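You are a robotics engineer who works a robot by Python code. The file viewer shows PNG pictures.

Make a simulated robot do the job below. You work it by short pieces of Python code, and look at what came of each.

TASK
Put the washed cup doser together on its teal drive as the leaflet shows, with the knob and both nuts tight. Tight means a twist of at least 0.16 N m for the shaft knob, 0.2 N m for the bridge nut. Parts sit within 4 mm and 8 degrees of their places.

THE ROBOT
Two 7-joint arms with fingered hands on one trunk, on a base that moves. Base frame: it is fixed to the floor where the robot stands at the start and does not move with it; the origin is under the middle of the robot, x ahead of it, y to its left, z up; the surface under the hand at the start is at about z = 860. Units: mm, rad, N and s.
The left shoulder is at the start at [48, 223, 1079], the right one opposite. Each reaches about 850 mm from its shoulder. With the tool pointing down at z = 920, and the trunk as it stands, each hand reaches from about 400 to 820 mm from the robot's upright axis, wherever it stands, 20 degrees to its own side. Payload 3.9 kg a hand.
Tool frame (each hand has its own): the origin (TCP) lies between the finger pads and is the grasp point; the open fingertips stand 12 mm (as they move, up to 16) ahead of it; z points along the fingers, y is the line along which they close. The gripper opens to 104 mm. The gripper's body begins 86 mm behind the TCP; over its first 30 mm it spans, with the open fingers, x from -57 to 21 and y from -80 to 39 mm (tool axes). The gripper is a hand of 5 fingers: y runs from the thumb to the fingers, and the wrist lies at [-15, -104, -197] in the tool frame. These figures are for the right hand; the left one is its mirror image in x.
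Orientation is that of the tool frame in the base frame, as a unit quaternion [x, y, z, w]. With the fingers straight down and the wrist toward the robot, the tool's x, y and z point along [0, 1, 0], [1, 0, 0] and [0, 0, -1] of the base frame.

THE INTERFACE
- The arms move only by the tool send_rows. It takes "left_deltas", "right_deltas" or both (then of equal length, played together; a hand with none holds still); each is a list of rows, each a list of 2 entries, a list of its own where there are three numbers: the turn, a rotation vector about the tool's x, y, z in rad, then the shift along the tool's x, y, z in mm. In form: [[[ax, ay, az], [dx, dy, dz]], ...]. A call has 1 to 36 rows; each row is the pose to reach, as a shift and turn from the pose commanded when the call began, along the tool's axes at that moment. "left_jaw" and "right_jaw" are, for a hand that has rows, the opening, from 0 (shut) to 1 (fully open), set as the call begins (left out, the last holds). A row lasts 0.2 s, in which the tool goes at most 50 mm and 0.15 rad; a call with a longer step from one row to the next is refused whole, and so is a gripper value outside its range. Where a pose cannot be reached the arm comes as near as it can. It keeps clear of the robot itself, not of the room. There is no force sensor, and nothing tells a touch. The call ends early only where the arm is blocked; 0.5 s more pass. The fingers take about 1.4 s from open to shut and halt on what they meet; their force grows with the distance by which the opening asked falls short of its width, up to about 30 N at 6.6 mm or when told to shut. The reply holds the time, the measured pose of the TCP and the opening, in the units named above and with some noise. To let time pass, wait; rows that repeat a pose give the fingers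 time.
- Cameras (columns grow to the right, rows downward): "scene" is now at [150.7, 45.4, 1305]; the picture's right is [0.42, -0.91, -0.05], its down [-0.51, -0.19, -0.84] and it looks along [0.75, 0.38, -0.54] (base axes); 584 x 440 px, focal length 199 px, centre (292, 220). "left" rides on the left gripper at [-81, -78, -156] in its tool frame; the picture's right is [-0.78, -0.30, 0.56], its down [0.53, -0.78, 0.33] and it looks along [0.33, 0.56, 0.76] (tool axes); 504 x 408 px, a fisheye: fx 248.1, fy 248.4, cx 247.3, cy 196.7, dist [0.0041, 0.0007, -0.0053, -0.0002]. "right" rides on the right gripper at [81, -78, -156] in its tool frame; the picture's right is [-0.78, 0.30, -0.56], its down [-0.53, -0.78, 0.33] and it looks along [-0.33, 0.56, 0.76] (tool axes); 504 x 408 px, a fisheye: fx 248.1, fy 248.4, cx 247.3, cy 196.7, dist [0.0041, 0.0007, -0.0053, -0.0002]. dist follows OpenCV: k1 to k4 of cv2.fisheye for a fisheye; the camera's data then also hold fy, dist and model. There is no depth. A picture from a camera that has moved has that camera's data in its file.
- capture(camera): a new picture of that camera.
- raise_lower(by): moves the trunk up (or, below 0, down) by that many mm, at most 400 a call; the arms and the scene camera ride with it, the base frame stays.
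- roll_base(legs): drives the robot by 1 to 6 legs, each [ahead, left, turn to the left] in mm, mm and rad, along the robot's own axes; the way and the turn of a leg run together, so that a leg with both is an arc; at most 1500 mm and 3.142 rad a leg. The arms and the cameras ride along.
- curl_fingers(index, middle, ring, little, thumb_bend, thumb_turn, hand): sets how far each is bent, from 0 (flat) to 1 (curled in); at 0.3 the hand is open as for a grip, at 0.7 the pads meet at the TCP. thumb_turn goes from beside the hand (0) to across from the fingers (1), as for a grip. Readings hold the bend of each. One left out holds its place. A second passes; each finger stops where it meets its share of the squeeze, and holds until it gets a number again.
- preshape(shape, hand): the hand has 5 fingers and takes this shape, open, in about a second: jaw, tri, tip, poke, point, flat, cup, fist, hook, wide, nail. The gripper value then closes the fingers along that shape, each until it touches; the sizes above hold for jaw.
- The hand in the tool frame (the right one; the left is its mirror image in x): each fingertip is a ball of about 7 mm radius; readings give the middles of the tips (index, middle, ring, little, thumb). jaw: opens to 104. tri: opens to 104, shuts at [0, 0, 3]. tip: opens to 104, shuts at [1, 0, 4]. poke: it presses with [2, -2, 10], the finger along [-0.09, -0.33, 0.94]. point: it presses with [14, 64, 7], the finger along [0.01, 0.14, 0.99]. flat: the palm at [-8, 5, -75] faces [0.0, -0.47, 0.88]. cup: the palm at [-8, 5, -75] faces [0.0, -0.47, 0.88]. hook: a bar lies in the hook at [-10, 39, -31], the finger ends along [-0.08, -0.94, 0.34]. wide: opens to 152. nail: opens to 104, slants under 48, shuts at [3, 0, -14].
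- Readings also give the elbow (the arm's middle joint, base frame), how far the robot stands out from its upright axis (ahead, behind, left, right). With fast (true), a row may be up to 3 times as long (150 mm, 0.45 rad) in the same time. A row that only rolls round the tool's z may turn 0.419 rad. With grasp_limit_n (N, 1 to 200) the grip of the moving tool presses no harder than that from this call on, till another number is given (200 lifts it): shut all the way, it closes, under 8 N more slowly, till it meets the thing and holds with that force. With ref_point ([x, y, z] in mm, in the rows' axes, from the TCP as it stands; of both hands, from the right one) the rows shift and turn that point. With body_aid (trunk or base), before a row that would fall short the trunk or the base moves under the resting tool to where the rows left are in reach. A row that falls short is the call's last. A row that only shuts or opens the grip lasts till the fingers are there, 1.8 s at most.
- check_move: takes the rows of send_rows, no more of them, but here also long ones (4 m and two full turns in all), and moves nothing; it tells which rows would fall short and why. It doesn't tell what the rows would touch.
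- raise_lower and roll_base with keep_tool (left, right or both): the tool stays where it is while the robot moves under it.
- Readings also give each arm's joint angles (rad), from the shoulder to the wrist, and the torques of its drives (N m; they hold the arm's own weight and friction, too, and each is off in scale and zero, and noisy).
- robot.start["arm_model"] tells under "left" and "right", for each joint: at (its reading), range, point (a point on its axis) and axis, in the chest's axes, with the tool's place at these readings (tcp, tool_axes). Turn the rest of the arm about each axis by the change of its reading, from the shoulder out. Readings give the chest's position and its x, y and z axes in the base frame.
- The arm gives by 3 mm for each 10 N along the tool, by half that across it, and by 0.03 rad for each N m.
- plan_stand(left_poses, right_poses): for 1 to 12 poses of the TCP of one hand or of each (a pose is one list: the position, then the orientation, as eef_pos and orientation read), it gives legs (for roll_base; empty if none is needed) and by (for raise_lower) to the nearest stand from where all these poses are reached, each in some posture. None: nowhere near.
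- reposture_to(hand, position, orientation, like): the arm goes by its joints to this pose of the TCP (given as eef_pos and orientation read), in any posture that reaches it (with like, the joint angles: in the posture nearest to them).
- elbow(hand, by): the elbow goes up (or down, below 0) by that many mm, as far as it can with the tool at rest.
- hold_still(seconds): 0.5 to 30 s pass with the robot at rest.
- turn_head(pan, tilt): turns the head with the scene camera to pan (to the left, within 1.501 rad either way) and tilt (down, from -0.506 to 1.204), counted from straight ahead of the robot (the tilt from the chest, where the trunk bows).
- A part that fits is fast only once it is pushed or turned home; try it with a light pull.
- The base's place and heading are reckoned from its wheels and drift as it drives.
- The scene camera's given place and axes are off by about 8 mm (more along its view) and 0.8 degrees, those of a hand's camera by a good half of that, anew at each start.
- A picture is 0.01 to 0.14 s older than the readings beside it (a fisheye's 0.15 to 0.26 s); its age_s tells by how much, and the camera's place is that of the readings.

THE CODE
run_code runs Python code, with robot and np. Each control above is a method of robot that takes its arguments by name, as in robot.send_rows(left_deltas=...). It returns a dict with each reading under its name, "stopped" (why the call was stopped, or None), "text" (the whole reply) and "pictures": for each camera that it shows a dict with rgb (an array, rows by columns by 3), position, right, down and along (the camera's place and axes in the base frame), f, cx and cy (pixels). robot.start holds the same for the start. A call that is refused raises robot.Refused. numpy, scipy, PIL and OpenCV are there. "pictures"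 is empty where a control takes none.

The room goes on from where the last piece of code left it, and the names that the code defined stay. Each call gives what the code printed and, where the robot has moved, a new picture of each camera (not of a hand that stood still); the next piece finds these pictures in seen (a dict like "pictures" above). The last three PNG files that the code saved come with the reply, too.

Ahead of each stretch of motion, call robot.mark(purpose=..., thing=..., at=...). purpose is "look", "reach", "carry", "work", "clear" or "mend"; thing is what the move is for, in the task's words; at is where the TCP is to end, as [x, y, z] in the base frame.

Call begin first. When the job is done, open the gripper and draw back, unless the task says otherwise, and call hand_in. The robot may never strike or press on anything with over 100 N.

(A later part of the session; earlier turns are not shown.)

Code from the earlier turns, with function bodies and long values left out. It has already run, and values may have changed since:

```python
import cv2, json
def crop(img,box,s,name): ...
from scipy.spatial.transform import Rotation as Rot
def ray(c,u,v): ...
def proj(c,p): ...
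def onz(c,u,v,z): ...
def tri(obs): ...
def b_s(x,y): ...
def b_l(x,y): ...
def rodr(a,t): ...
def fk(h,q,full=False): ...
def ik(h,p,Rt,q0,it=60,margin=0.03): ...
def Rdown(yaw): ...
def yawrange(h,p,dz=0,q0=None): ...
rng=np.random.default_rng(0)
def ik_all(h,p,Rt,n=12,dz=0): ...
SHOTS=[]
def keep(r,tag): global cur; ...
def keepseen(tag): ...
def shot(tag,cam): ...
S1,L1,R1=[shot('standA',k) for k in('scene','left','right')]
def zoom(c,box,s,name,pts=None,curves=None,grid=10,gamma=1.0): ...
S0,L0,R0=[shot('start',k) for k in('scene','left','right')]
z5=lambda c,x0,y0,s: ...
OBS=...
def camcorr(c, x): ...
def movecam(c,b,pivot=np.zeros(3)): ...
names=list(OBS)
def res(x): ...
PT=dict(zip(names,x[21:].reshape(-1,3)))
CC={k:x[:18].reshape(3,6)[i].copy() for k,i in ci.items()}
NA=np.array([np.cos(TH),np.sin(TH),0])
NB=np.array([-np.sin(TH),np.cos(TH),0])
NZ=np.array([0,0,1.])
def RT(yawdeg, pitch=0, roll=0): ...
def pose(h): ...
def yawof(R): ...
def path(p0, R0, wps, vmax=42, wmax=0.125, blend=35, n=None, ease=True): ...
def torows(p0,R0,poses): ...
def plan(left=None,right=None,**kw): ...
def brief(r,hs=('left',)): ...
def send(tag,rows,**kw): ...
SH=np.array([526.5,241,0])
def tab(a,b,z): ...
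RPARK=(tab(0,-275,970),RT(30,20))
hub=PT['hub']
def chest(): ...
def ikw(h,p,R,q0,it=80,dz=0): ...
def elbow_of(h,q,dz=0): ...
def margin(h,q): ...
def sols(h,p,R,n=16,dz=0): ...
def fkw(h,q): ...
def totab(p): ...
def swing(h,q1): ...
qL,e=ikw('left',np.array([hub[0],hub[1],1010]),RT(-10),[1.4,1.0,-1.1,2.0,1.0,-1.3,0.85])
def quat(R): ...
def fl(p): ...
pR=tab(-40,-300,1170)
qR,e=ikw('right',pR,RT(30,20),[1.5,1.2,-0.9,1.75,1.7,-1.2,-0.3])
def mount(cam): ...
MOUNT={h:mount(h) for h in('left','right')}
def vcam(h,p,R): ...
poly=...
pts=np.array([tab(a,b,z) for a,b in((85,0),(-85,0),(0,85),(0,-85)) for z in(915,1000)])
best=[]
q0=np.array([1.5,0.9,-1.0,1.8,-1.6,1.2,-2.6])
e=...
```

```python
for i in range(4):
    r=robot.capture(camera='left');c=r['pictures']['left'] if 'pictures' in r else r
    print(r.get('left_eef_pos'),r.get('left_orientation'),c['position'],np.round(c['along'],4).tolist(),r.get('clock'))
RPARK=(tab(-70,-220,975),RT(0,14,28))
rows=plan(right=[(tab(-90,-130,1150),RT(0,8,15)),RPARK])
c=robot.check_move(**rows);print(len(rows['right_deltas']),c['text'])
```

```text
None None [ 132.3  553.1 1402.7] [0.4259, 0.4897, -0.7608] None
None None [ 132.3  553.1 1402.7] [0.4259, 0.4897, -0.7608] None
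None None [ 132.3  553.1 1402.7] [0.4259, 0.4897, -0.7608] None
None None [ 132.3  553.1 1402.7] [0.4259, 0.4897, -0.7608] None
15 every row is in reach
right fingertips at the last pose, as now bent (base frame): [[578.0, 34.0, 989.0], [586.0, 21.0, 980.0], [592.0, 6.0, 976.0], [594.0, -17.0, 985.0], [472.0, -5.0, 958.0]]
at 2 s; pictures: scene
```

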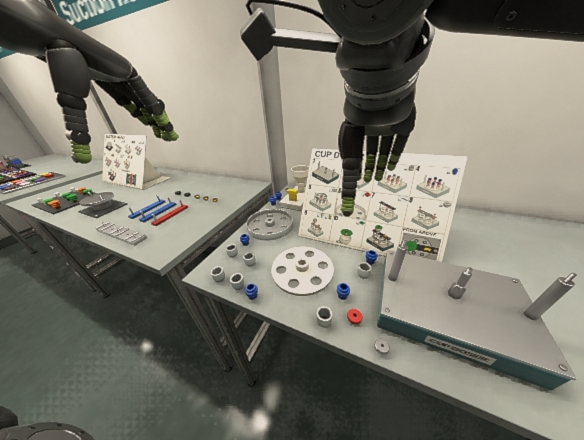

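```python
rows=plan(right=[(tab(-90,-165,1150),RT(0,8,15)),RPARK])
r=send('rpark',rows)
robot.mark(purpose='reach',thing='lower plate',at=fl([hub[0],hub[1],885]))
pL=np.array([hub[0],hub[1],1010])
qL,e=ikw('left',pL,RT(-10),[1.4,1.0,-1.1,2.0,1.0,-1.3,0.85])
r=robot.reposture_to(hand='left',position=fl(pL),orientation=quat(RT(-10)),like=fl(qL));keep(r,'x');brief(r)
r=robot.preshape(shape='tri',hand='left');keep(r,'x');print(r['text'])
```

```text
right [525.5   9.9 974.6] yaw 0.1 z [0.062, 0.513, -0.856] gap 103.6 q [1.829, 1.726, -1.562, 2.1, -1.414, 0.693, -2.697] t 6.5
left [ 418.6  564.1 1009.7] yaw -9.9 z [0.003, 0.0, -1.0] gap 103.9 q [1.639, 0.904, -1.049, 1.944, 1.229, -1.574, 0.771] t 9.8
clock: 10.7
left_eef_pos: [419.3, 563.8, 1009.5]
left_orientation: [0.658, 0.753, 0.001, -0.001]
left_finger_gap: 101.9
left_shape: tri
left_bend: [0.31, 0.3, 0.93, 0.92, 0.3, 0.97]
left_fingertips: [[-8.8, 58.5, 3.3], [9.2, 59.6, 3.6], [25.4, -7.0, -51.7], [37.5, -8.5, -56.3], [0.3, -58.7, 2.0]]
left_joint angles: [1.639, 0.901, -1.049, 1.943, 1.227, -1.576, 0.77]
left_joint torques: [13.19, -0.04, 9.2, -0.23, -0.62, 0.7, -0.01]
left_elbow: [102.9, 736.5, 1073.6]
right_eef_pos: [527.3, 9.8, 972.5]
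right_orientation: [0.543, 0.795, 0.238, -0.125]
right_finger_gap: 103.6
right_shape: jaw
right_bend: [0.3, 0.3, 0.3, 0.3, 0.3, 0.97]
right_fingertips: [[6.6, 57.7, 3.1], [-10.8, 58.7, 3.9], [-28.4, 58.8, -0.1], [-43.5, 57.0, -19.0], [0.1, -58.6, 1.6]]
right_joint angles: [1.871, 1.724, -1.604, 2.1, -1.419, 0.696, -2.697]
right_joint torques: [3.46, -1.6, 5.5, -1.92, 0.04, -0.96, 0.17]
right_elbow: [177.3, -307.2, 1069.7]
trunk travel left (down, up): [-200.0, 191.0]
robot x, y, heading: [-4.2, 209.3, 0.312]
stands out: [593.0, 416.0, 545.0, 613.0]
chest position: [1.8, 211.3, 1081.1]
chest axes: [[0.9428, 0.3052, -0.1338], [-0.3079, 0.9514, 0.0008], [0.1275, 0.0405, 0.991]]
head pan, tilt: [0.436, 0.452]
at 11 s; pictures: scene, right, left
```

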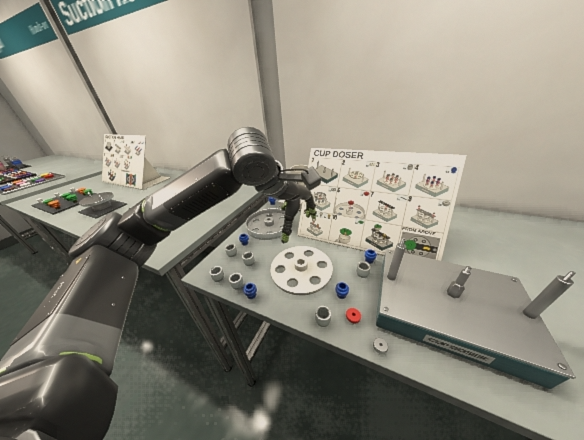

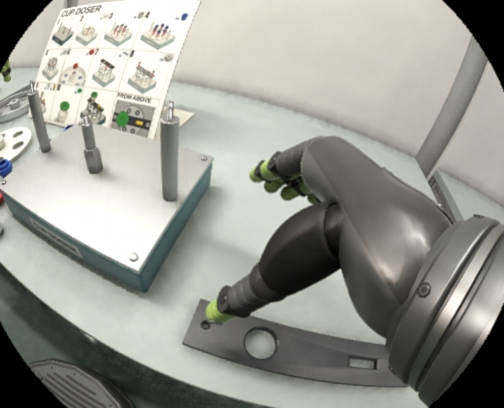

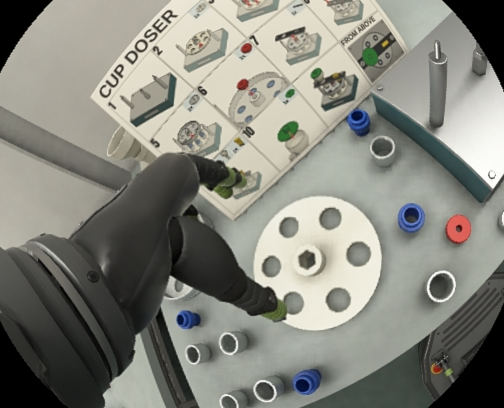

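```python
def snap(tag,cams=('left',),n=3):
    out=[]
    for k in cams:
        ims=[]
        for i in range(n):
            r=robot.capture(camera=k);c=r['pictures'][k];ims.append(c['rgb'].astype(np.float32))
        c=dict(c);c['rgb']=np.mean(ims,0);keep({'pictures':{k:c}},tag);out.append(SHOTS[-1])
    return out if len(out)>1 else out[0]
L2,R2,S2=snap('p2',('left','right','scene'))
zoom(L2,(235,180,400,340),7,'a.png',gamma=1.5)
zoom(R2,(0,60,230,300),5,'b.png')
zoom(L2,(85,0,420,225),4,'c.png',grid=0)
```

```text
at 11 s; pictures: a.png, b.png, c.png
```

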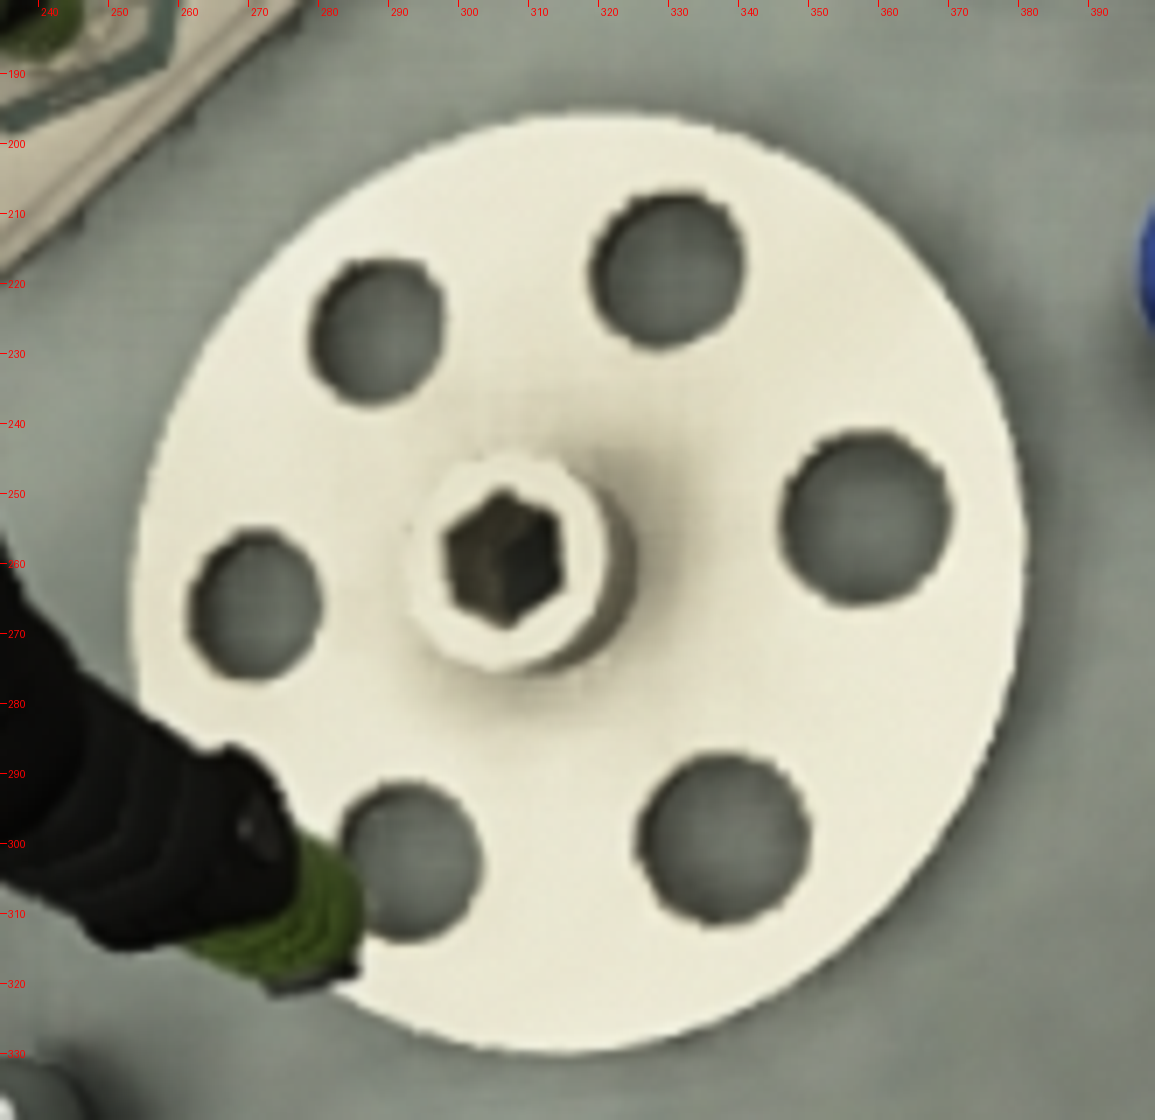

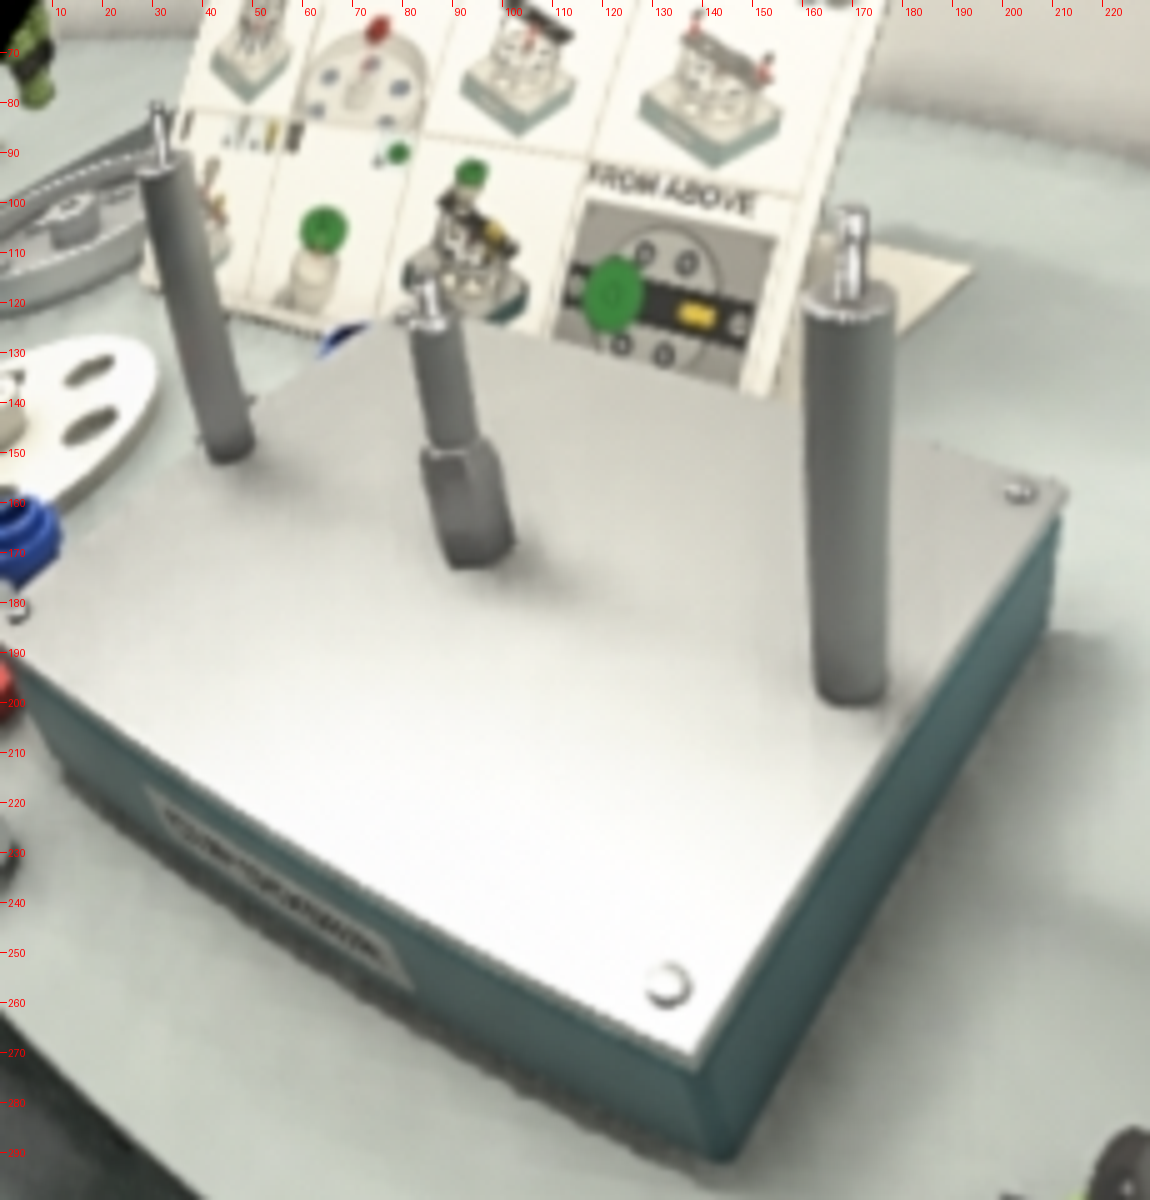

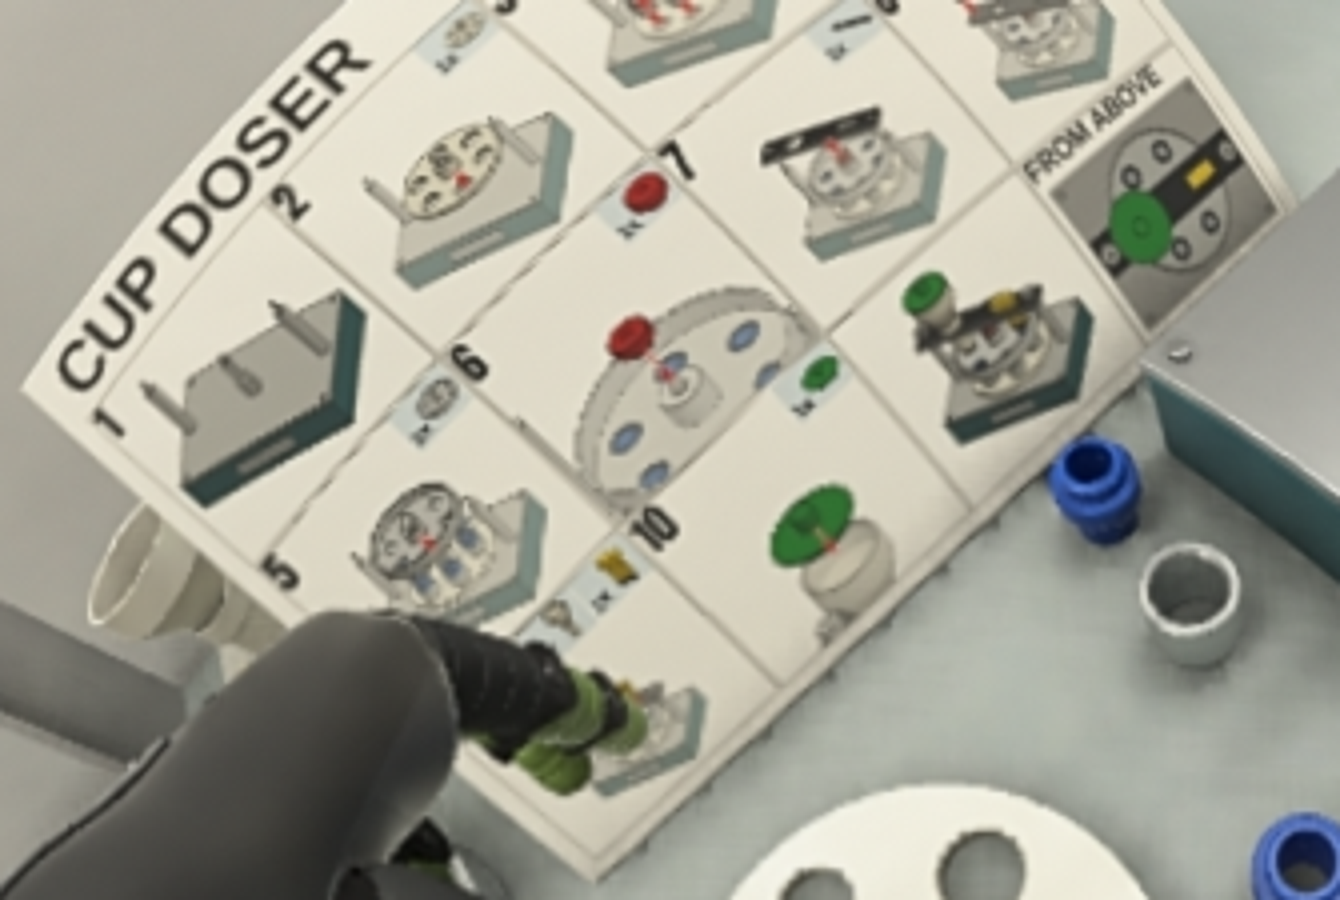

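```python
from scipy.ndimage import map_coordinates
def upd_mount():
    for h in('left','right'):
        ss=[s for s in SHOTS if s['cam']==h]
        ps=[s[h+'_R'].T@(s['position']-s[h+'_p']) for s in ss]
        Rs=Rot.from_matrix([s[h+'_R'].T@np.array([s['right'],s['down'],s['along']]).T for s in ss]).mean().as_matrix()
        nom=np.array([-81,-78,-156.])*([1,1,1] if h=='left' else [-1,1,1])
        print(h,len(ss),np.mean(ps,0),np.std(ps,0))
        MOUNT[h]=(nom,Rs)
upd_mount()
def toolof(c):
    m=MOUNT[c['cam']];M=np.array([c['right'],c['down'],c['along']]).T;U,_,Vt=np.linalg.svd(M);R=U@Vt@m[1].T
    return np.array(c['position'])-R@m[0],R
def rays(c,uv):
    uv=np.atleast_2d(uv)
    if c.get('model')=='fisheye':
        x=(uv[:,0]-c['cx'])/c['f'];y=(uv[:,1]-c['cy'])/c['fy'];td=np.hypot(x,y);k=c['dist'];t=td.copy()
        for _ in range(6):t=td/(1+k[0]*t**2+k[1]*t**4+k[2]*t**6+k[3]*t**8)
        s=np.sin(t)/np.maximum(td,1e-9);d=np.stack([x*s,y*s,np.cos(t)],1)
    else:
        d=np.stack([(uv[:,0]-c['cx'])/c['f'],(uv[:,1]-c['cy'])/c['f'],np.ones(len(uv))],1);d/=np.linalg.norm(d,axis=1)[:,None]
    return d@np.array([c['right'],c['down'],c['along']])
V={};PRI={};BL={}
def par(n,v,s=1e3,mean=None):
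    V[n]=np.atleast_1d(np.array(v,float)).copy();PRI[n]=(np.atleast_1d(np.array(v if mean is None else mean,float)).copy(),np.broadcast_to(np.array(s,float),V[n].shape).copy())
par('c_scene',CC['scene'],[.012]*3+[8]*3,np.zeros(6))
for h in('left','right'):par('c_'+h,CC[h],[.007]*3+[5]*3,np.zeros(6))
par('s0',[-1.6,1.2,-.0066],[4,4,.01],np.zeros(3));par('s1',[0,0,0],[1e-3,1e-3,1e-6])
def cam(c,W=None):
    W=V if W is None else W
    return movecam(camcorr(c,W['c_'+c['cam']]),W['s%d'%c['stand']])
def cdeps(c): return ['c_'+c['cam'],'s%d'%c['stand']]
def solve(keys=None,free=None,it=6,verbose=False,hub=2.0):
    bl=[BL[k] for k in(BL if keys is None else keys)]
    ns=sorted({n for b in bl for n in b[0] if free is None or n in free})
    bl=[b for b in bl if any(n in ns for n in b[0])]
    off={};N=0
    for n in ns:off[n]=N;N+=len(V[n])
    for _ in range(it):
        Hh=np.zeros((N,N));g=np.zeros(N);tot=0;cnt=0
        for deps,f in bl:
            r0=f(V);w=1/(1+(r0/hub)**2);idx=[];J=[]
            for n in deps:
                if n not in off:continue
                for i in range(len(V[n])):
                    old=V[n][i];V[n][i]=old+1e-5;J.append((f(V)-r0)/1e-5);V[n][i]=old;idx.append(off[n]+i)
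            J=np.array(J).T;Hh[np.ix_(idx,idx)]+=J.T@(J*w[:,None]);g[idx]+=J.T@(w*r0);tot+=(w*r0**2).sum();cnt+=len(r0)
        for n in ns:
            m,s=PRI[n];i=np.arange(off[n],off[n]+len(m));Hh[i,i]+=1/s**2;g[i]+=(V[n]-m)/s**2
        dx=-np.linalg.solve(Hh,g)
        for n in ns:V[n]+=dx[off[n]:off[n]+len(V[n])]
    sd=np.sqrt(np.diag(np.linalg.inv(Hh)))
    if verbose:print('rms',np.sqrt(tot/cnt),cnt)
    return {n:sd[off[n]:off[n]+len(V[n])] for n in ns}
def add_pt(key,c,deps,fn,uv,sig=0.4):
    uv=np.array(uv,float);BL[key]=(cdeps(c)+deps,lambda W:((proj(cam(c,W),fn(W))-uv)/sig).ravel())
def gray(c,ch=None):
    im=np.asarray(c['rgb'],np.float32)
    return im.mean(2) if ch is None else im@np.array(ch,np.float32)
def find_edges(im,uv,nrm,pol,rng_=2.5,thr=6):
    # uv points, nrm unit normals; pol +1: brighter along the normal, -1 darker, 0 either
    s=np.arange(-rng_-0.75,rng_+0.76,0.25)
    Pp=uv[:,None,:]+nrm[:,None,:]*s[None,:,None]
    I=map_coordinates(im,[Pp[...,1],Pp[...,0]],order=3,mode='nearest')
    G=I[:,4:]-I[:,:-4];sc=s[2:-2];G=np.abs(G) if pol==0 else G*pol
    k=G[:,1:-1].argmax(1)+1;i=np.arange(len(uv));a,b,c_=G[i,k-1],G[i,k],G[i,k+1]
    d=np.clip(0.5*(a-c_)/np.minimum(a-2*b+c_,-1e-6),-1,1)
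    ok=(b>thr)&(b>=a)&(b>=c_)&(uv[:,0]>3)&(uv[:,1]>3)&(uv[:,0]<im.shape[1]-4)&(uv[:,1]<im.shape[0]-4)
    return uv+nrm*(sc[k]+d*0.25)[:,None],ok
def add_curve(key,c,deps,fn,pol,rng_=2.5,ch=None,thr=6,sig=0.35,mask=None,neff=12):
    # fn(W)->(points Nx3, points moved a little outward Nx3)
    cc=cam(c);Pq,Q=fn(V);uv=np.atleast_2d(proj(cc,Pq));uq=np.atleast_2d(proj(cc,Q))
    t=np.gradient(uv,axis=0);nr=np.stack([t[:,1],-t[:,0]],1);nr/=np.linalg.norm(nr,axis=1)[:,None]+1e-12
    nr*=np.sign(((uq-uv)*nr).sum(1))[:,None]
    e,ok=find_edges(gray(c,ch),uv,nr,pol,rng_,thr)
    if mask is not None: ok&=mask(uv)
    BL.pop(key,None)
    if ok.sum()<3:return e[ok]
    sg=sig*np.sqrt(max(1,ok.sum()/neff));e=e[ok];nr=nr[ok]
    BL[key]=(cdeps(c)+deps,lambda W:((proj(cam(c,W),fn(W)[0][ok])-e)*nr).sum(1)/sg)
    return e
def circ(cen,r,a0=0,a1=360,n=36,R=None):
    a=np.radians(np.linspace(a0,a1,n,endpoint=(a1-a0)%360!=0));u=np.stack([np.cos(a),np.sin(a),0*a],1)
    if R is not None:u=u@R.T
    return cen+u*r,cen+u*(r+0.3)
def seg(p,q,out,n=8,t0=0.15,t1=0.85):
    t=np.linspace(t0,t1,n)[:,None];X=p+(q-p)*t;return X,X+0.3*np.array(out)
def notdark(c,thr=45,r=3):
    m=cv2.erode(gray(c),np.ones((2*r+1,2*r+1),np.uint8))>thr
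    return lambda uv:m[np.clip(uv[:,1].round().astype(int),0,m.shape[0]-1),np.clip(uv[:,0].round().astype(int),0,m.shape[1]-1)]
# points from before, plus the new views
l2=z5(L2,85,0,4);r2=z5(R2,0,60,5)
OBS['leafBL'].append(l2(596,880));OBS['leafTL'].append(l2(22,388));OBS['b4'].append(l2(1085,460));OBS['g2'].append(l2(1190,590))
OBS['hub'].append((L2,235+504.5/7-.5,180+562/7-.5))
OBS['postL'].append(r2(157,103));OBS['postR'].append(r2(852,209));OBS['shaft'].append(r2(424,272));OBS['screwFL'].append(r2(18,610))
for n in names:
    par('p_'+n,PT[n])
    for i,(c,u,v) in enumerate(OBS[n]):add_pt((n,i),c,['p_'+n],lambda W,n=n:W['p_'+n],(u,v),0.7 if n in('postL','postR','shaft','cornFL') else 0.4)
sd=solve(verbose=True)
np.set_printoptions(precision=3)
for n in('c_left','c_right','c_scene','p_hub','p_postL','p_postR','p_shaft'):print(n,V[n],sd[n])
zoom(L2,(340,30,504,320),4,'a.png',pts=proj(cam(L2),[V['p_'+n] for n in names]))
zoom(L2,(160,295,340,408),6,'b.png',pts=proj(cam(L2),[V['p_'+n] for n in names]))
```

```text
left 3 [ -81.68  -77.2  -155.37] [0.81 0.87 0.17]
right 3 [  80.9   -78.05 -156.99] [0.81 0.83 1.04]
rms 0.5248566586548249 270
c_left [-0.007  0.006  0.002 -3.915 -2.475 -8.138] [0.002 0.002 0.002 2.535 2.963 2.16 ]
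c_right [-0.001  0.002  0.007 -0.536  3.42   7.046] [0.002 0.003 0.002 2.818 2.479 2.577]
c_scene [-0.015  0.007  0.005 -1.671  7.528  0.087] [0.003 0.002 0.002 2.692 2.957 2.103]
p_hub [417.718 561.81  890.029] [2.924 2.145 2.763]
p_postL [ 490.931  349.571 1030.095] [2.988 2.238 2.641]
p_postR [ 561.482  125.488 1031.2  ] [2.967 2.487 2.367]
p_shaft [525.693 236.77  996.205] [2.966 2.452 2.473]
at 11 s; pictures: a.png, b.png
```

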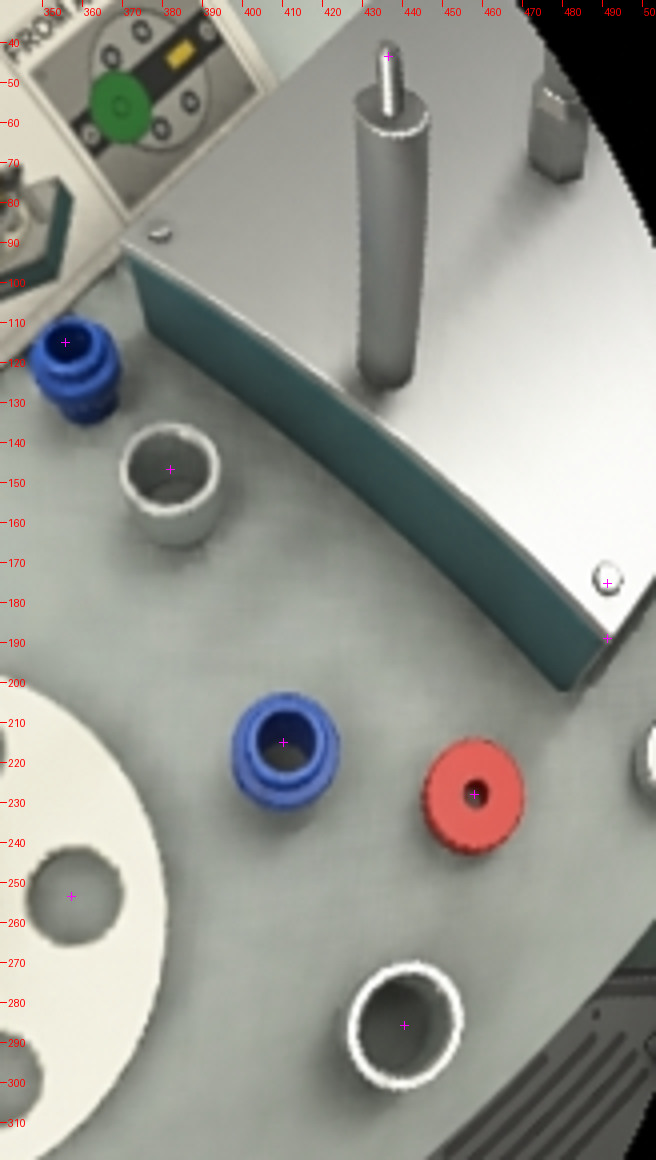

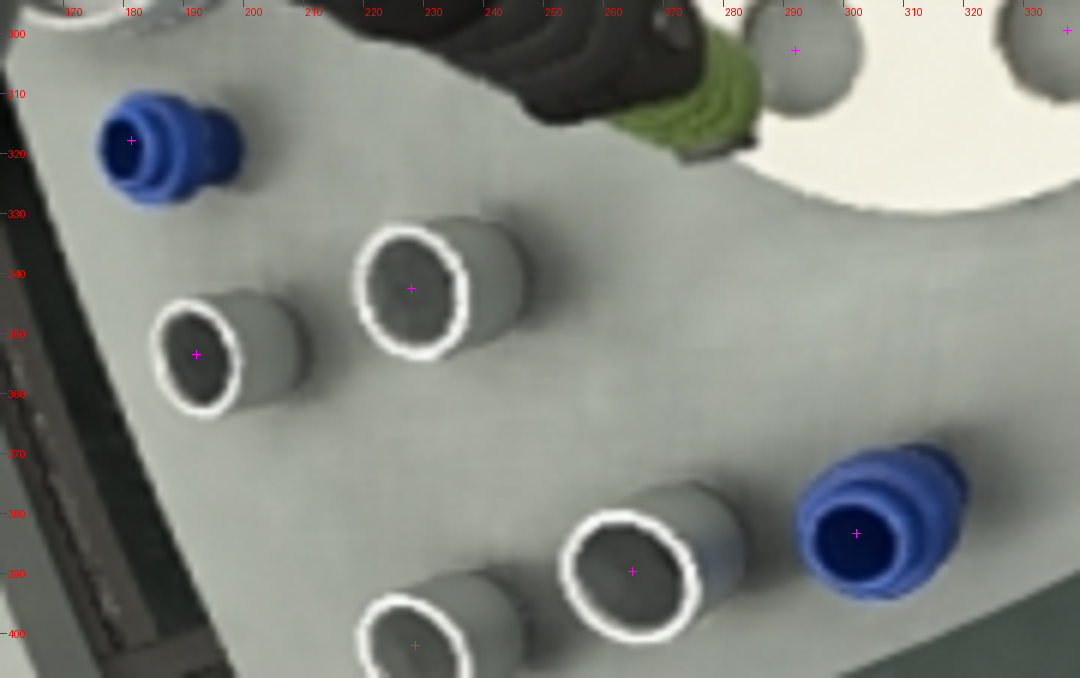

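```python
def u2(a): return np.array([np.cos(a),np.sin(a),0.])
h_=V['p_hub']
par('pl',[h_[0],h_[1],870,np.radians(17.6)]);par('pld',[60,15,84,20,11,19.5]) # bolt r, hole r, outer r, hub h, hex apothem, hub r
def plate_edges(c,tag,pose_fn,deps,holes=range(6),hexa=True,outer=False,rng_=2.5):
    E=[];mk=notdark(c,35,2)
    for k in holes:
        def f(W,k=k):
            p,R=pose_fn(W);return circ(p+R@u2(k*np.pi/3)*W['pld'][0],W['pld'][1],n=24,R=R)
        E.append(add_curve((tag,'hole',k),c,deps+['pld'],f,+1,rng_,mask=mk if c['cam']!='x' else None,neff=8))
    if hexa:
        for k in range(6):
            def f(W,k=k):
                p,R=pose_fn(W);rr=W['pld'][4]/np.cos(np.pi/6);t=p+R@NZ*W['pld'][3]
                return seg(t+R@u2((k-.5)*np.pi/3)*rr,t+R@u2((k+.5)*np.pi/3)*rr,R@u2(k*np.pi/3),5,.25,.75)
            E.append(add_curve((tag,'hex',k),c,deps+['pld'],f,+1,rng_,neff=2))
    return np.vstack(E)
plpose=lambda W:(W['pl'][:3],rodr(NZ,W['pl'][3]))
par('gd',[892,14.5,17]) # top z, inner r, outer r
par('bd',[896,8.5])
GS=['g%d'%i for i in range(1,7)];BS=['b%d'%i for i in range(1,5)]
for n in GS+BS:par(n,V['p_'+n][:2])
def inview(c,p,m=6):
    cc=cam(c);u,v=proj(cc,p);H,Wd=c['rgb'].shape[:2]
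    return (p-cc['position'])@cc['along']>0 and m<u<Wd-m and m<v<H-m and (c['cam']=='scene' or np.hypot(u-247,v-197)<262)
def gcup_edges(c,tag,n,rng_=2):
    return add_curve((tag,n,'in'),c,[n,'gd'],lambda W:circ(np.r_[W[n],W['gd'][0]],W['gd'][1],n=24),+1,rng_,neff=8)
def bcup_edges(c,tag,n,rng_=1.5):
    return add_curve((tag,n,'in'),c,[n,'bd'],lambda W:circ(np.r_[W[n],W['bd'][0]],W['bd'][1],n=24),+1,rng_,ch=[.3,.3,.4],thr=4,neff=6)
for rep in range(2):
    EE={}
    for tag,c in(('L1',L1),('R1',R1),('L2',L2),('L0',L0)):
        E=[]
        if tag!='L0':E.append(plate_edges(c,tag,plpose,['pl'],rng_=2.5 if rep==0 else 1.5))
        for n in GS:
            if inview(c,np.r_[V[n],892],10):E.append(gcup_edges(c,tag,n))
        for n in BS:
            if inview(c,np.r_[V[n],896],10):E.append(bcup_edges(c,tag,n))
        EE[tag]=np.vstack(E)
    sd=solve(verbose=True,it=4)
for n in('c_left','c_right','c_scene','pl','pld','gd','bd','p_postL','p_postR','p_shaft'):print(n,V[n],sd[n])
def tipcurves(c):
    p,R=toolof(c);cc=cam(c);out=[]
    for t in c[c['cam']+'_tips']:
        w=p+R@t;d=w-cc['position'];d/=np.linalg.norm(d);e1=np.cross(d,NZ);e1/=np.linalg.norm(e1);e2=np.cross(d,e1)
        out.append(proj(cc,[w+7*(np.cos(a)*e1+np.sin(a)*e2) for a in np.linspace(0,2*np.pi,25)]))
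    return out
zoom(L2,(190,140,400,340),5,'a.png',pts=EE['L2'],curves=tipcurves(L2),gamma=0.7)
zoom(R2,(180,140,340,340),5,'b.png',curves=tipcurves(R2),gamma=0.7)
```

```text
rms 0.452729513439363 1684
rms 0.4431999390535259 1699
c_left [-0.003  0.005  0.003 -3.758  0.903 -8.41 ] [0.001 0.001 0.001 2.272 2.475 1.643]
c_right [ 0.     0.002  0.009 -2.489  4.452  4.74 ] [0.002 0.002 0.002 2.328 2.065 2.2  ]
c_scene [-0.013  0.008  0.005 -4.472  8.978 -0.421] [0.003 0.002 0.002 2.351 2.723 1.481]
pl [415.617 562.716 869.908   0.303] [2.314 1.93  2.377 0.002]
pld [59.809 14.951 84.    20.187 10.358 19.5  ] [   0.134    0.059 1000.       0.393    0.101 1000.   ]
gd [891.992  12.948  17.   ] [   2.319    0.057 1000.   ]
bd [896.788   8.357] [2.351 0.072]
p_postL [ 488.437  350.99  1030.69 ] [2.488 1.948 2.48 ]
p_postR [ 559.601  127.068 1031.121] [2.409 2.018 2.15 ]
p_shaft [523.401 238.669 996.325] [2.458 2.049 2.27 ]
at 11 s; pictures: a.png, b.png
```

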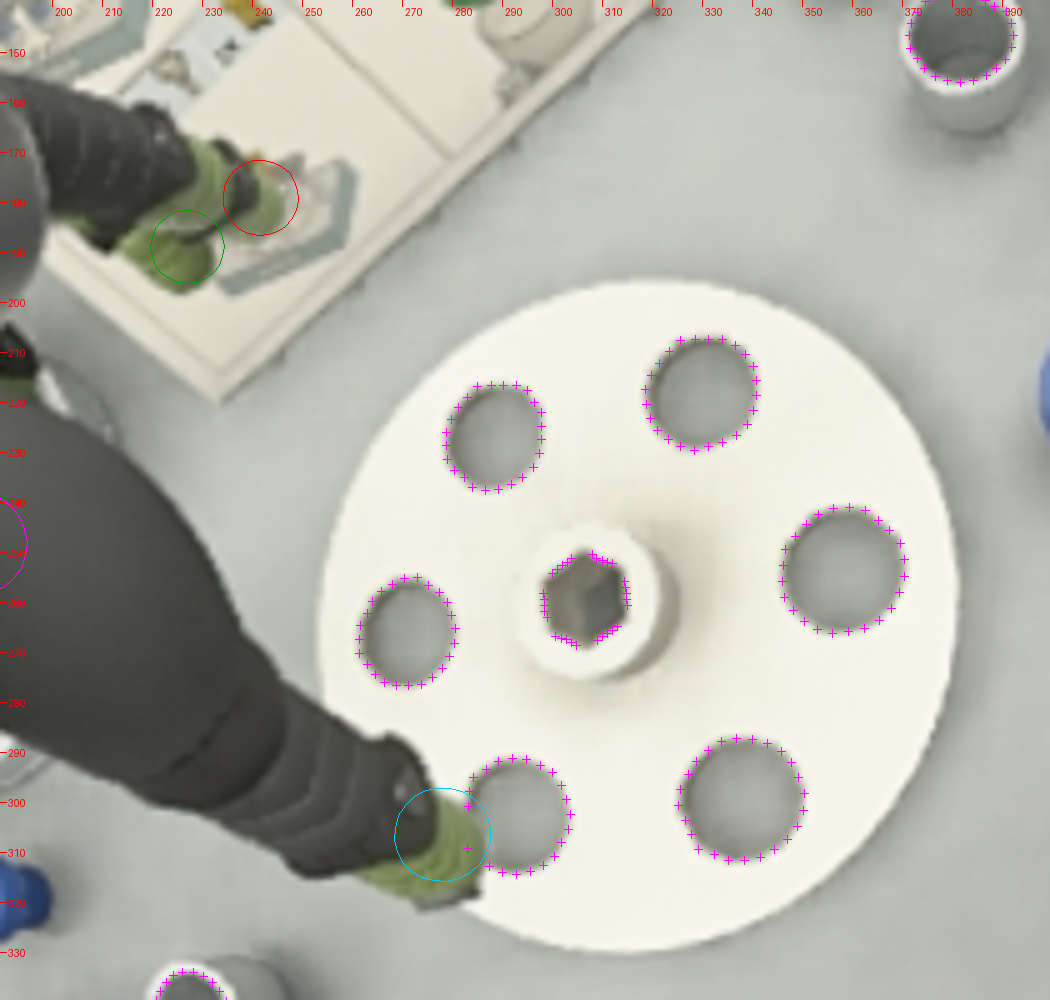

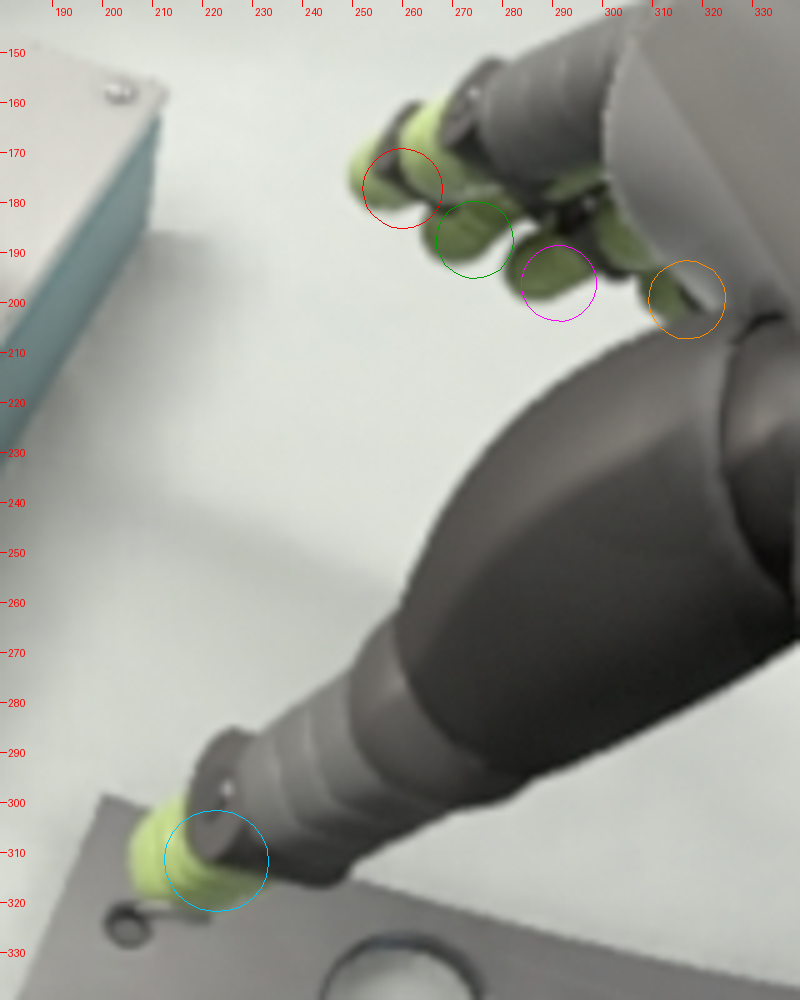

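```python
def add_tip(key,c,i,uv,sig=1.0):
    p,R=toolof(c);w=p+R@c[c['cam']+'_tips'][i];uv=np.array(uv,float)
    BL[key]=(['c_'+c['cam']],lambda W:(proj(camcorr(c,W['c_'+c['cam']]),w)-uv)/sig)
add_tip('tL0',L2,0,(238.8,180));add_tip('tL1',L2,1,(224.5,190.5));add_tip('tL4',L2,4,(276.6,309),1.5)
add_tip('tR0',R2,0,(256.8,173.7));add_tip('tR1',R2,1,(271.5,184.5));add_tip('tR2',R2,2,(288,192));add_tip('tR4',R2,4,(215.5,310),1.5)
sd=solve(verbose=True,it=3)
for n in('c_left','c_right','c_scene','pl','pld','gd','bd','p_postL','p_postR','p_shaft'):print(n,V[n],sd[n])
CAMP={}
def pose(h):
    c=robot.capture(camera=h)['pictures'][h];c=dict(c);c['cam']=h;return toolof(c)
print(pose('left')[0],cur['left_eef_pos'])
r=send('x',plan(left=[(np.r_[V['pl'][:2],920],RT(-10))]),left_jaw=0.56)
print(r['left_fingertips'],r['pictures'].keys())
```

```text
rms 0.44718382203295776 1713
c_left [-0.004  0.006  0.004 -1.251 -1.008 -9.461] [0.001 0.001 0.001 0.491 0.492 0.806]
c_right [-0.    -0.     0.01   0.757  6.73   6.168] [0.001 0.002 0.001 0.665 0.599 0.961]
c_scene [-0.012  0.008  0.006 -1.607 10.194 -1.647] [0.003 0.002 0.001 1.237 1.616 0.989]
pl [415.921 559.393 870.173   0.302] [0.678 0.528 0.964 0.002]
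pld [59.748 14.935 84.    20.203 10.346 19.5  ] [   0.126    0.058 1000.       0.39     0.101 1000.   ]
gd [892.332  12.937  17.   ] [   0.832    0.056 1000.   ]
bd [897.057   8.349] [0.885 0.072]
p_postL [ 489.628  347.936 1029.418] [1.066 1.035 1.142]
p_postR [ 560.57   123.549 1029.479] [1.109 0.919 0.975]
p_shaft [524.499 235.555 994.696] [1.088 1.119 1.148]
[ 420.059  563.514 1008.605] [419.3, 563.8, 1009.5]
left [415.536 559.472 917.754] yaw -10.0 z [0.001, 0.0, -1.0] gap 56.3 q [1.442, 0.96, -1.108, 2.044, 1.063, -1.422, 0.833] t 12.4
[[-8.9, 36.1, 4.2], [9.0, 36.0, 4.7], [25.8, -6.6, -54.6], [35.0, -7.6, -62.0], [0.0, -36.5, 3.0]] dict_keys([])
at 12 s; pictures: scene, left
```

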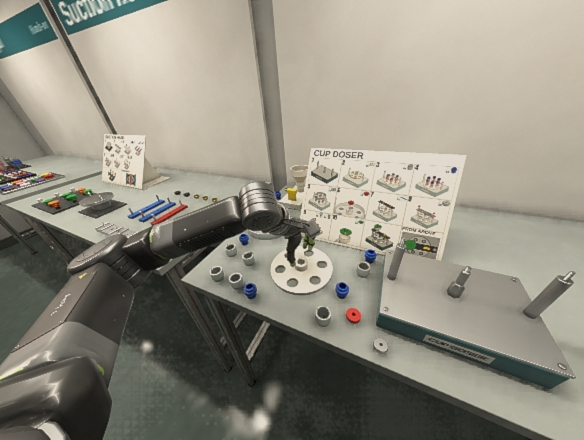

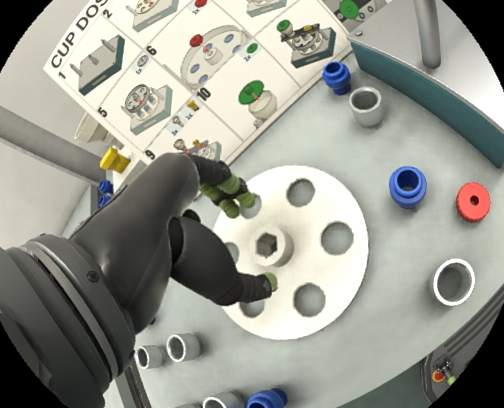

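```python
L3=snap('p3');print(toolof(L3)[0],cur['left_eef_pos'])
def huebox(c,box): return lambda uv:~((uv[:,0]>box[0])&(uv[:,0]<box[2])&(uv[:,1]>box[1])&(uv[:,1]<box[3]))
def nothand(c,r=3):
    im=np.asarray(c['rgb'],np.float32);g=im.mean(2)
    green=(im[...,1]-im[...,2]>25)&(im[...,1]>=im[...,0])
    bad=cv2.morphologyEx((g<42).astype(np.uint8),cv2.MORPH_OPEN,np.ones((4,4),np.uint8))|green.astype(np.uint8)
    m=cv2.dilate(bad,np.ones((2*r+1,2*r+1),np.uint8))==0
    return lambda uv:m[np.clip(uv[:,1].round().astype(int),0,m.shape[0]-1),np.clip(uv[:,0].round().astype(int),0,m.shape[1]-1)]
notdark=lambda c,thr=0,r=3:nothand(c,r)
for rep in range(2):
    E=[plate_edges(L3,'L3',plpose,['pl'],holes=[0,3,4,5],rng_=2.5-rep)]
    for n in('g1','g2','g5','g6'):E.append(gcup_edges(L3,'L3',n))
    for n in('b1','b4'):E.append(bcup_edges(L3,'L3',n))
    sd=solve(verbose=True,it=3)
for n in('c_left','c_right','pl','pld','gd','bd','p_postL','p_postR','p_shaft'):print(n,V[n],sd[n])
zoom(L3,(190,50,504,350),4,'a.png',pts=np.vstack(E),curves=tipcurves(L3))
```

```text
[415.536 559.472 917.754] [414.8, 560.7, 920.1]
rms 0.5053407715454334 1970
rms 0.5070730695404505 1972
c_left [-0.004  0.006  0.004 -1.561 -1.167 -8.869] [0.001 0.001 0.001 0.483 0.46  0.779]
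c_right [ 0.    -0.001  0.01   0.842  6.629  6.735] [0.001 0.002 0.001 0.645 0.594 0.927]
pl [416.586 559.869 868.711   0.303] [0.654 0.502 0.827 0.001]
pld [59.935 15.003 84.    20.48  10.522 19.5  ] [   0.107    0.046 1000.       0.251    0.074 1000.   ]
gd [890.942  13.134  17.   ] [   0.773    0.047 1000.   ]
bd [896.295   8.482] [0.823 0.06 ]
p_postL [ 489.829  348.038 1029.279] [1.051 1.031 1.13 ]
p_postR [ 560.83   123.668 1029.383] [1.082 0.899 0.961]
p_shaft [524.716 235.483 994.683] [1.071 1.097 1.135]
at 12 s; pictures: a.png
```

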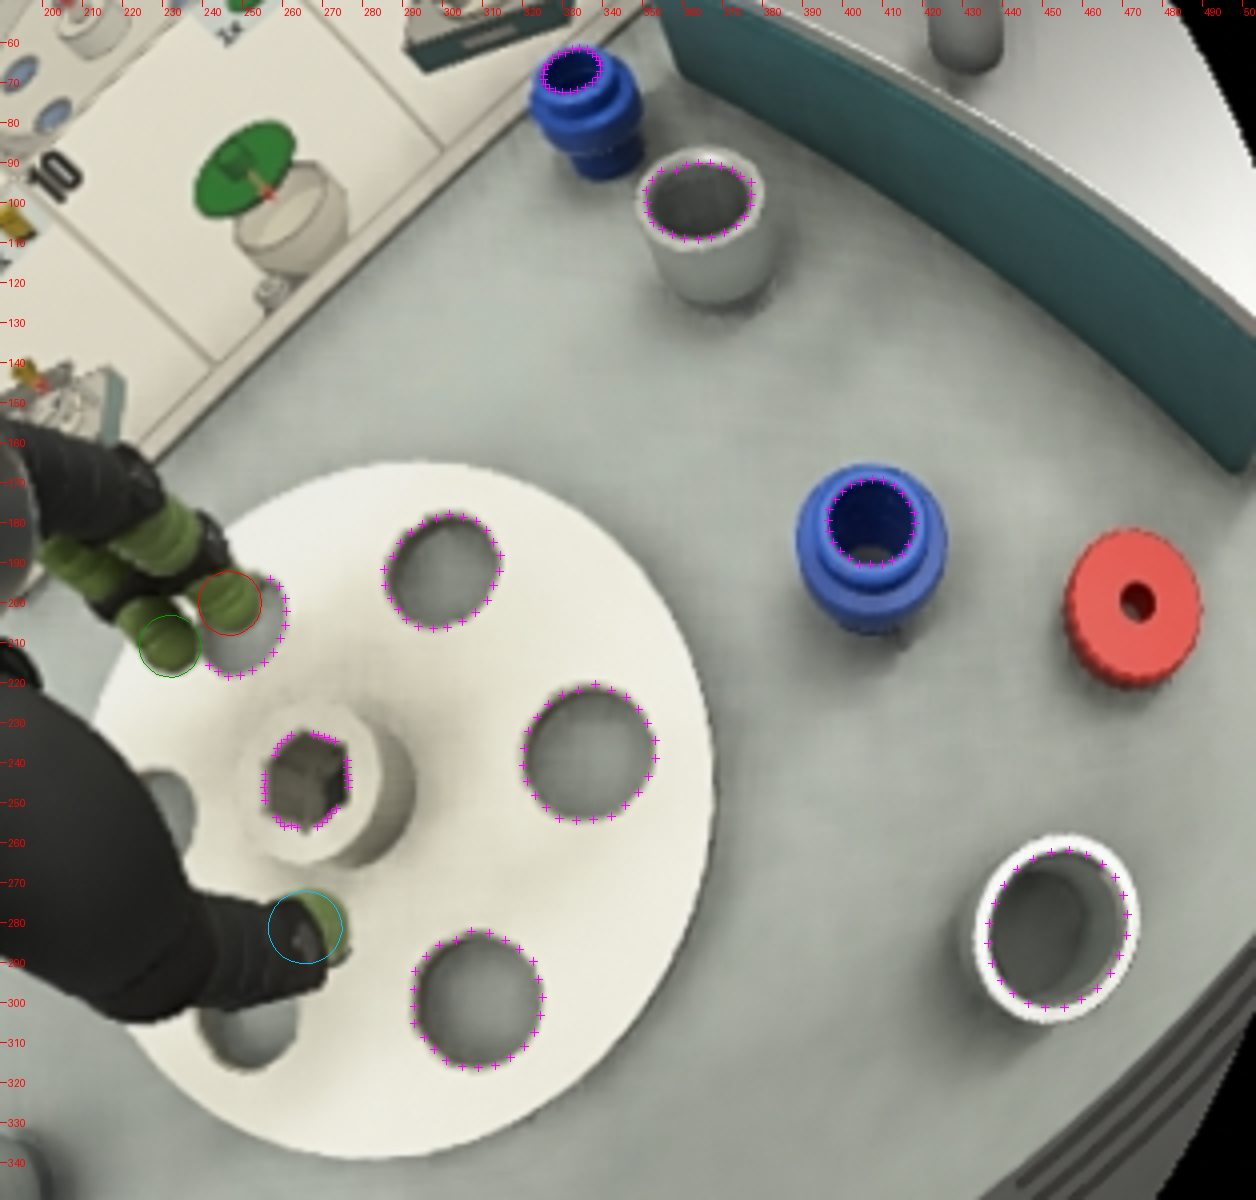

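```python
print(pose('right')[0],toolof(R2)[0],cur['right_eef_pos'])
r=send('x',plan(left=[(np.r_[V['pl'][:2],883],RT(-10))],vmax=20))
print(pose('left')[0],cur['left_eef_pos'])
def hold(h,n=1): return {h+'_deltas':[[[0,0,0],[0,0,0]]]*n}
r=send('x',hold('left'),left_jaw=0.0,grasp_limit_n=20)
print(r['text']);print(pose('left')[0],pose('right')[0])
```

```text
[527.878   9.247 973.135] [527.955   9.24  973.016] [527.2, 9.8, 972.6]
left [414.72  561.203 883.497] yaw -9.9 z [0.001, 0.002, -1.0] gap 56.4 q [1.365, 0.97, -1.134, 2.051, 0.988, -1.356, 0.848] t 13.2
[414.72  561.203 883.497] [414.9, 561.6, 884.6]
left [414.239 560.87  883.943] yaw -9.9 z [0.005, 0.002, -1.0] gap 26.6 q [1.363, 0.97, -1.134, 2.053, 0.984, -1.354, 0.85] t 16.0
clock: 16.0
left_eef_pos: [415.0, 561.3, 885.4]
left_orientation: [0.659, 0.752, 0.003, 0.0]
left_finger_gap: 26.6
left_shape: tri
left_bend: [0.62, 0.59, 1.0, 1.0, 0.59, 1.0]
left_fingertips: [[-8.7, 18.2, 2.7], [8.9, 22.1, 4.5], [25.1, -4.9, -65.4], [36.4, -6.9, -70.0], [-0.6, -19.3, 2.3]]
left_joint angles: [1.363, 0.97, -1.134, 2.053, 0.984, -1.354, 0.85]
left_joint torques: [11.15, 1.09, 7.85, 0.38, -0.43, 0.14, -0.02]
left_elbow: [72.5, 743.6, 1017.9]
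right_eef_pos: [527.0, 9.4, 972.6]
right_orientation: [0.543, 0.795, 0.238, -0.125]
right_finger_gap: 103.6
right_shape: jaw
right_bend: [0.3, 0.3, 0.3, 0.3, 0.3, 0.97]
right_fingertips: [[6.6, 57.7, 3.1], [-10.8, 58.7, 3.9], [-28.4, 58.8, -0.1], [-43.5, 57.0, -19.0], [0.1, -58.6, 1.6]]
right_joint angles: [1.871, 1.724, -1.606, 2.1, -1.419, 0.696, -2.697]
right_joint torques: [3.48, -1.5, 5.55, -1.86, 0.04, -0.98, 0.16]
right_elbow: [177.3, -307.2, 1069.7]
left joints allow a turn about the tool's z of: [3.491, -2.269]
trunk travel left (down, up): [-200.0, 191.0]
robot x, y, heading: [-4.2, 209.2, 0.312]
stands out: [571.0, 416.0, 556.0, 613.0]
chest position: [1.5, 210.9, 1081.2]
chest axes: [[0.9429, 0.3052, -0.1333], [-0.3078, 0.9514, 0.001], [0.1271, 0.0401, 0.9911]]
head pan, tilt: [0.436, 0.452]
[414.239 560.87  883.943] [527.711   8.898 973.172]
at 16 s; pictures: scene, left
```

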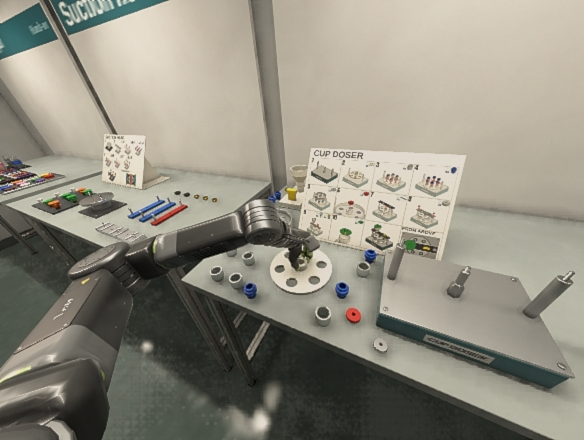

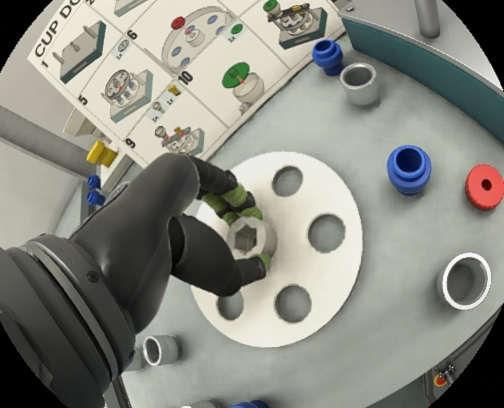

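```python
L4=snap('p4')
def inhand(c,name):
    p,R=toolof(c)
    def f(W):
        x=W[name];S=W['s%d'%c['stand']];Rz=rodr(NZ,S[2])
        return Rz@(p+R@x[:3])+[S[0],S[1],0],Rz@R@Rot.from_rotvec([x[3],x[4],0]).as_matrix()@np.diag([1,-1,-1.])@rodr(NZ,x[5])
    return f
def set_inhand(c,name,pw,Rw,s=(5,5,3,.05,.05,.2)):
    p,R=toolof(c);S=V['s%d'%c['stand']];Rz=rodr(NZ,S[2]);p=Rz@p+[S[0],S[1],0];R=Rz@R
    M=np.diag([1,-1,-1.])@R.T@Rw;par(name,np.r_[R.T@(pw-p),0,0,np.arctan2(M[1,0],M[0,0])],s)
set_inhand(L4,'plh',*plpose(V));print(V['plh'])
for rg in(4,2,1.5):
    E=plate_edges(L4,'L4',inhand(L4,'plh'),['plh'],holes=[3,4,5],rng_=rg)
    solve(free=['plh'],it=3,verbose=True)
print(V['plh'],inhand(L4,'plh')(V))
pp,RR=inhand(L4,'plh')(V)
zoom(L4,(185,140,375,355),5,'a.png',pts=E,curves=tipcurves(L4)+[proj(cam(L4),circ(pp+RR@NZ*20.5,17,R=RR)[0])])
```

```text
[-1.32   2.12  15.241  0.     0.    -1.402]
rms 0.6475130553196766 88
rms 0.5442721073658932 102
rms 0.49773559374806514 100
[ 0.849  0.244 16.019  0.006 -0.003 -1.416] (array([414.44 , 561.768, 867.926]), array([[ 0.958, -0.285,  0.001],
       [ 0.285,  0.958,  0.002],
       [-0.002, -0.002,  1.   ]]))
at 16 s; pictures: a.png
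```

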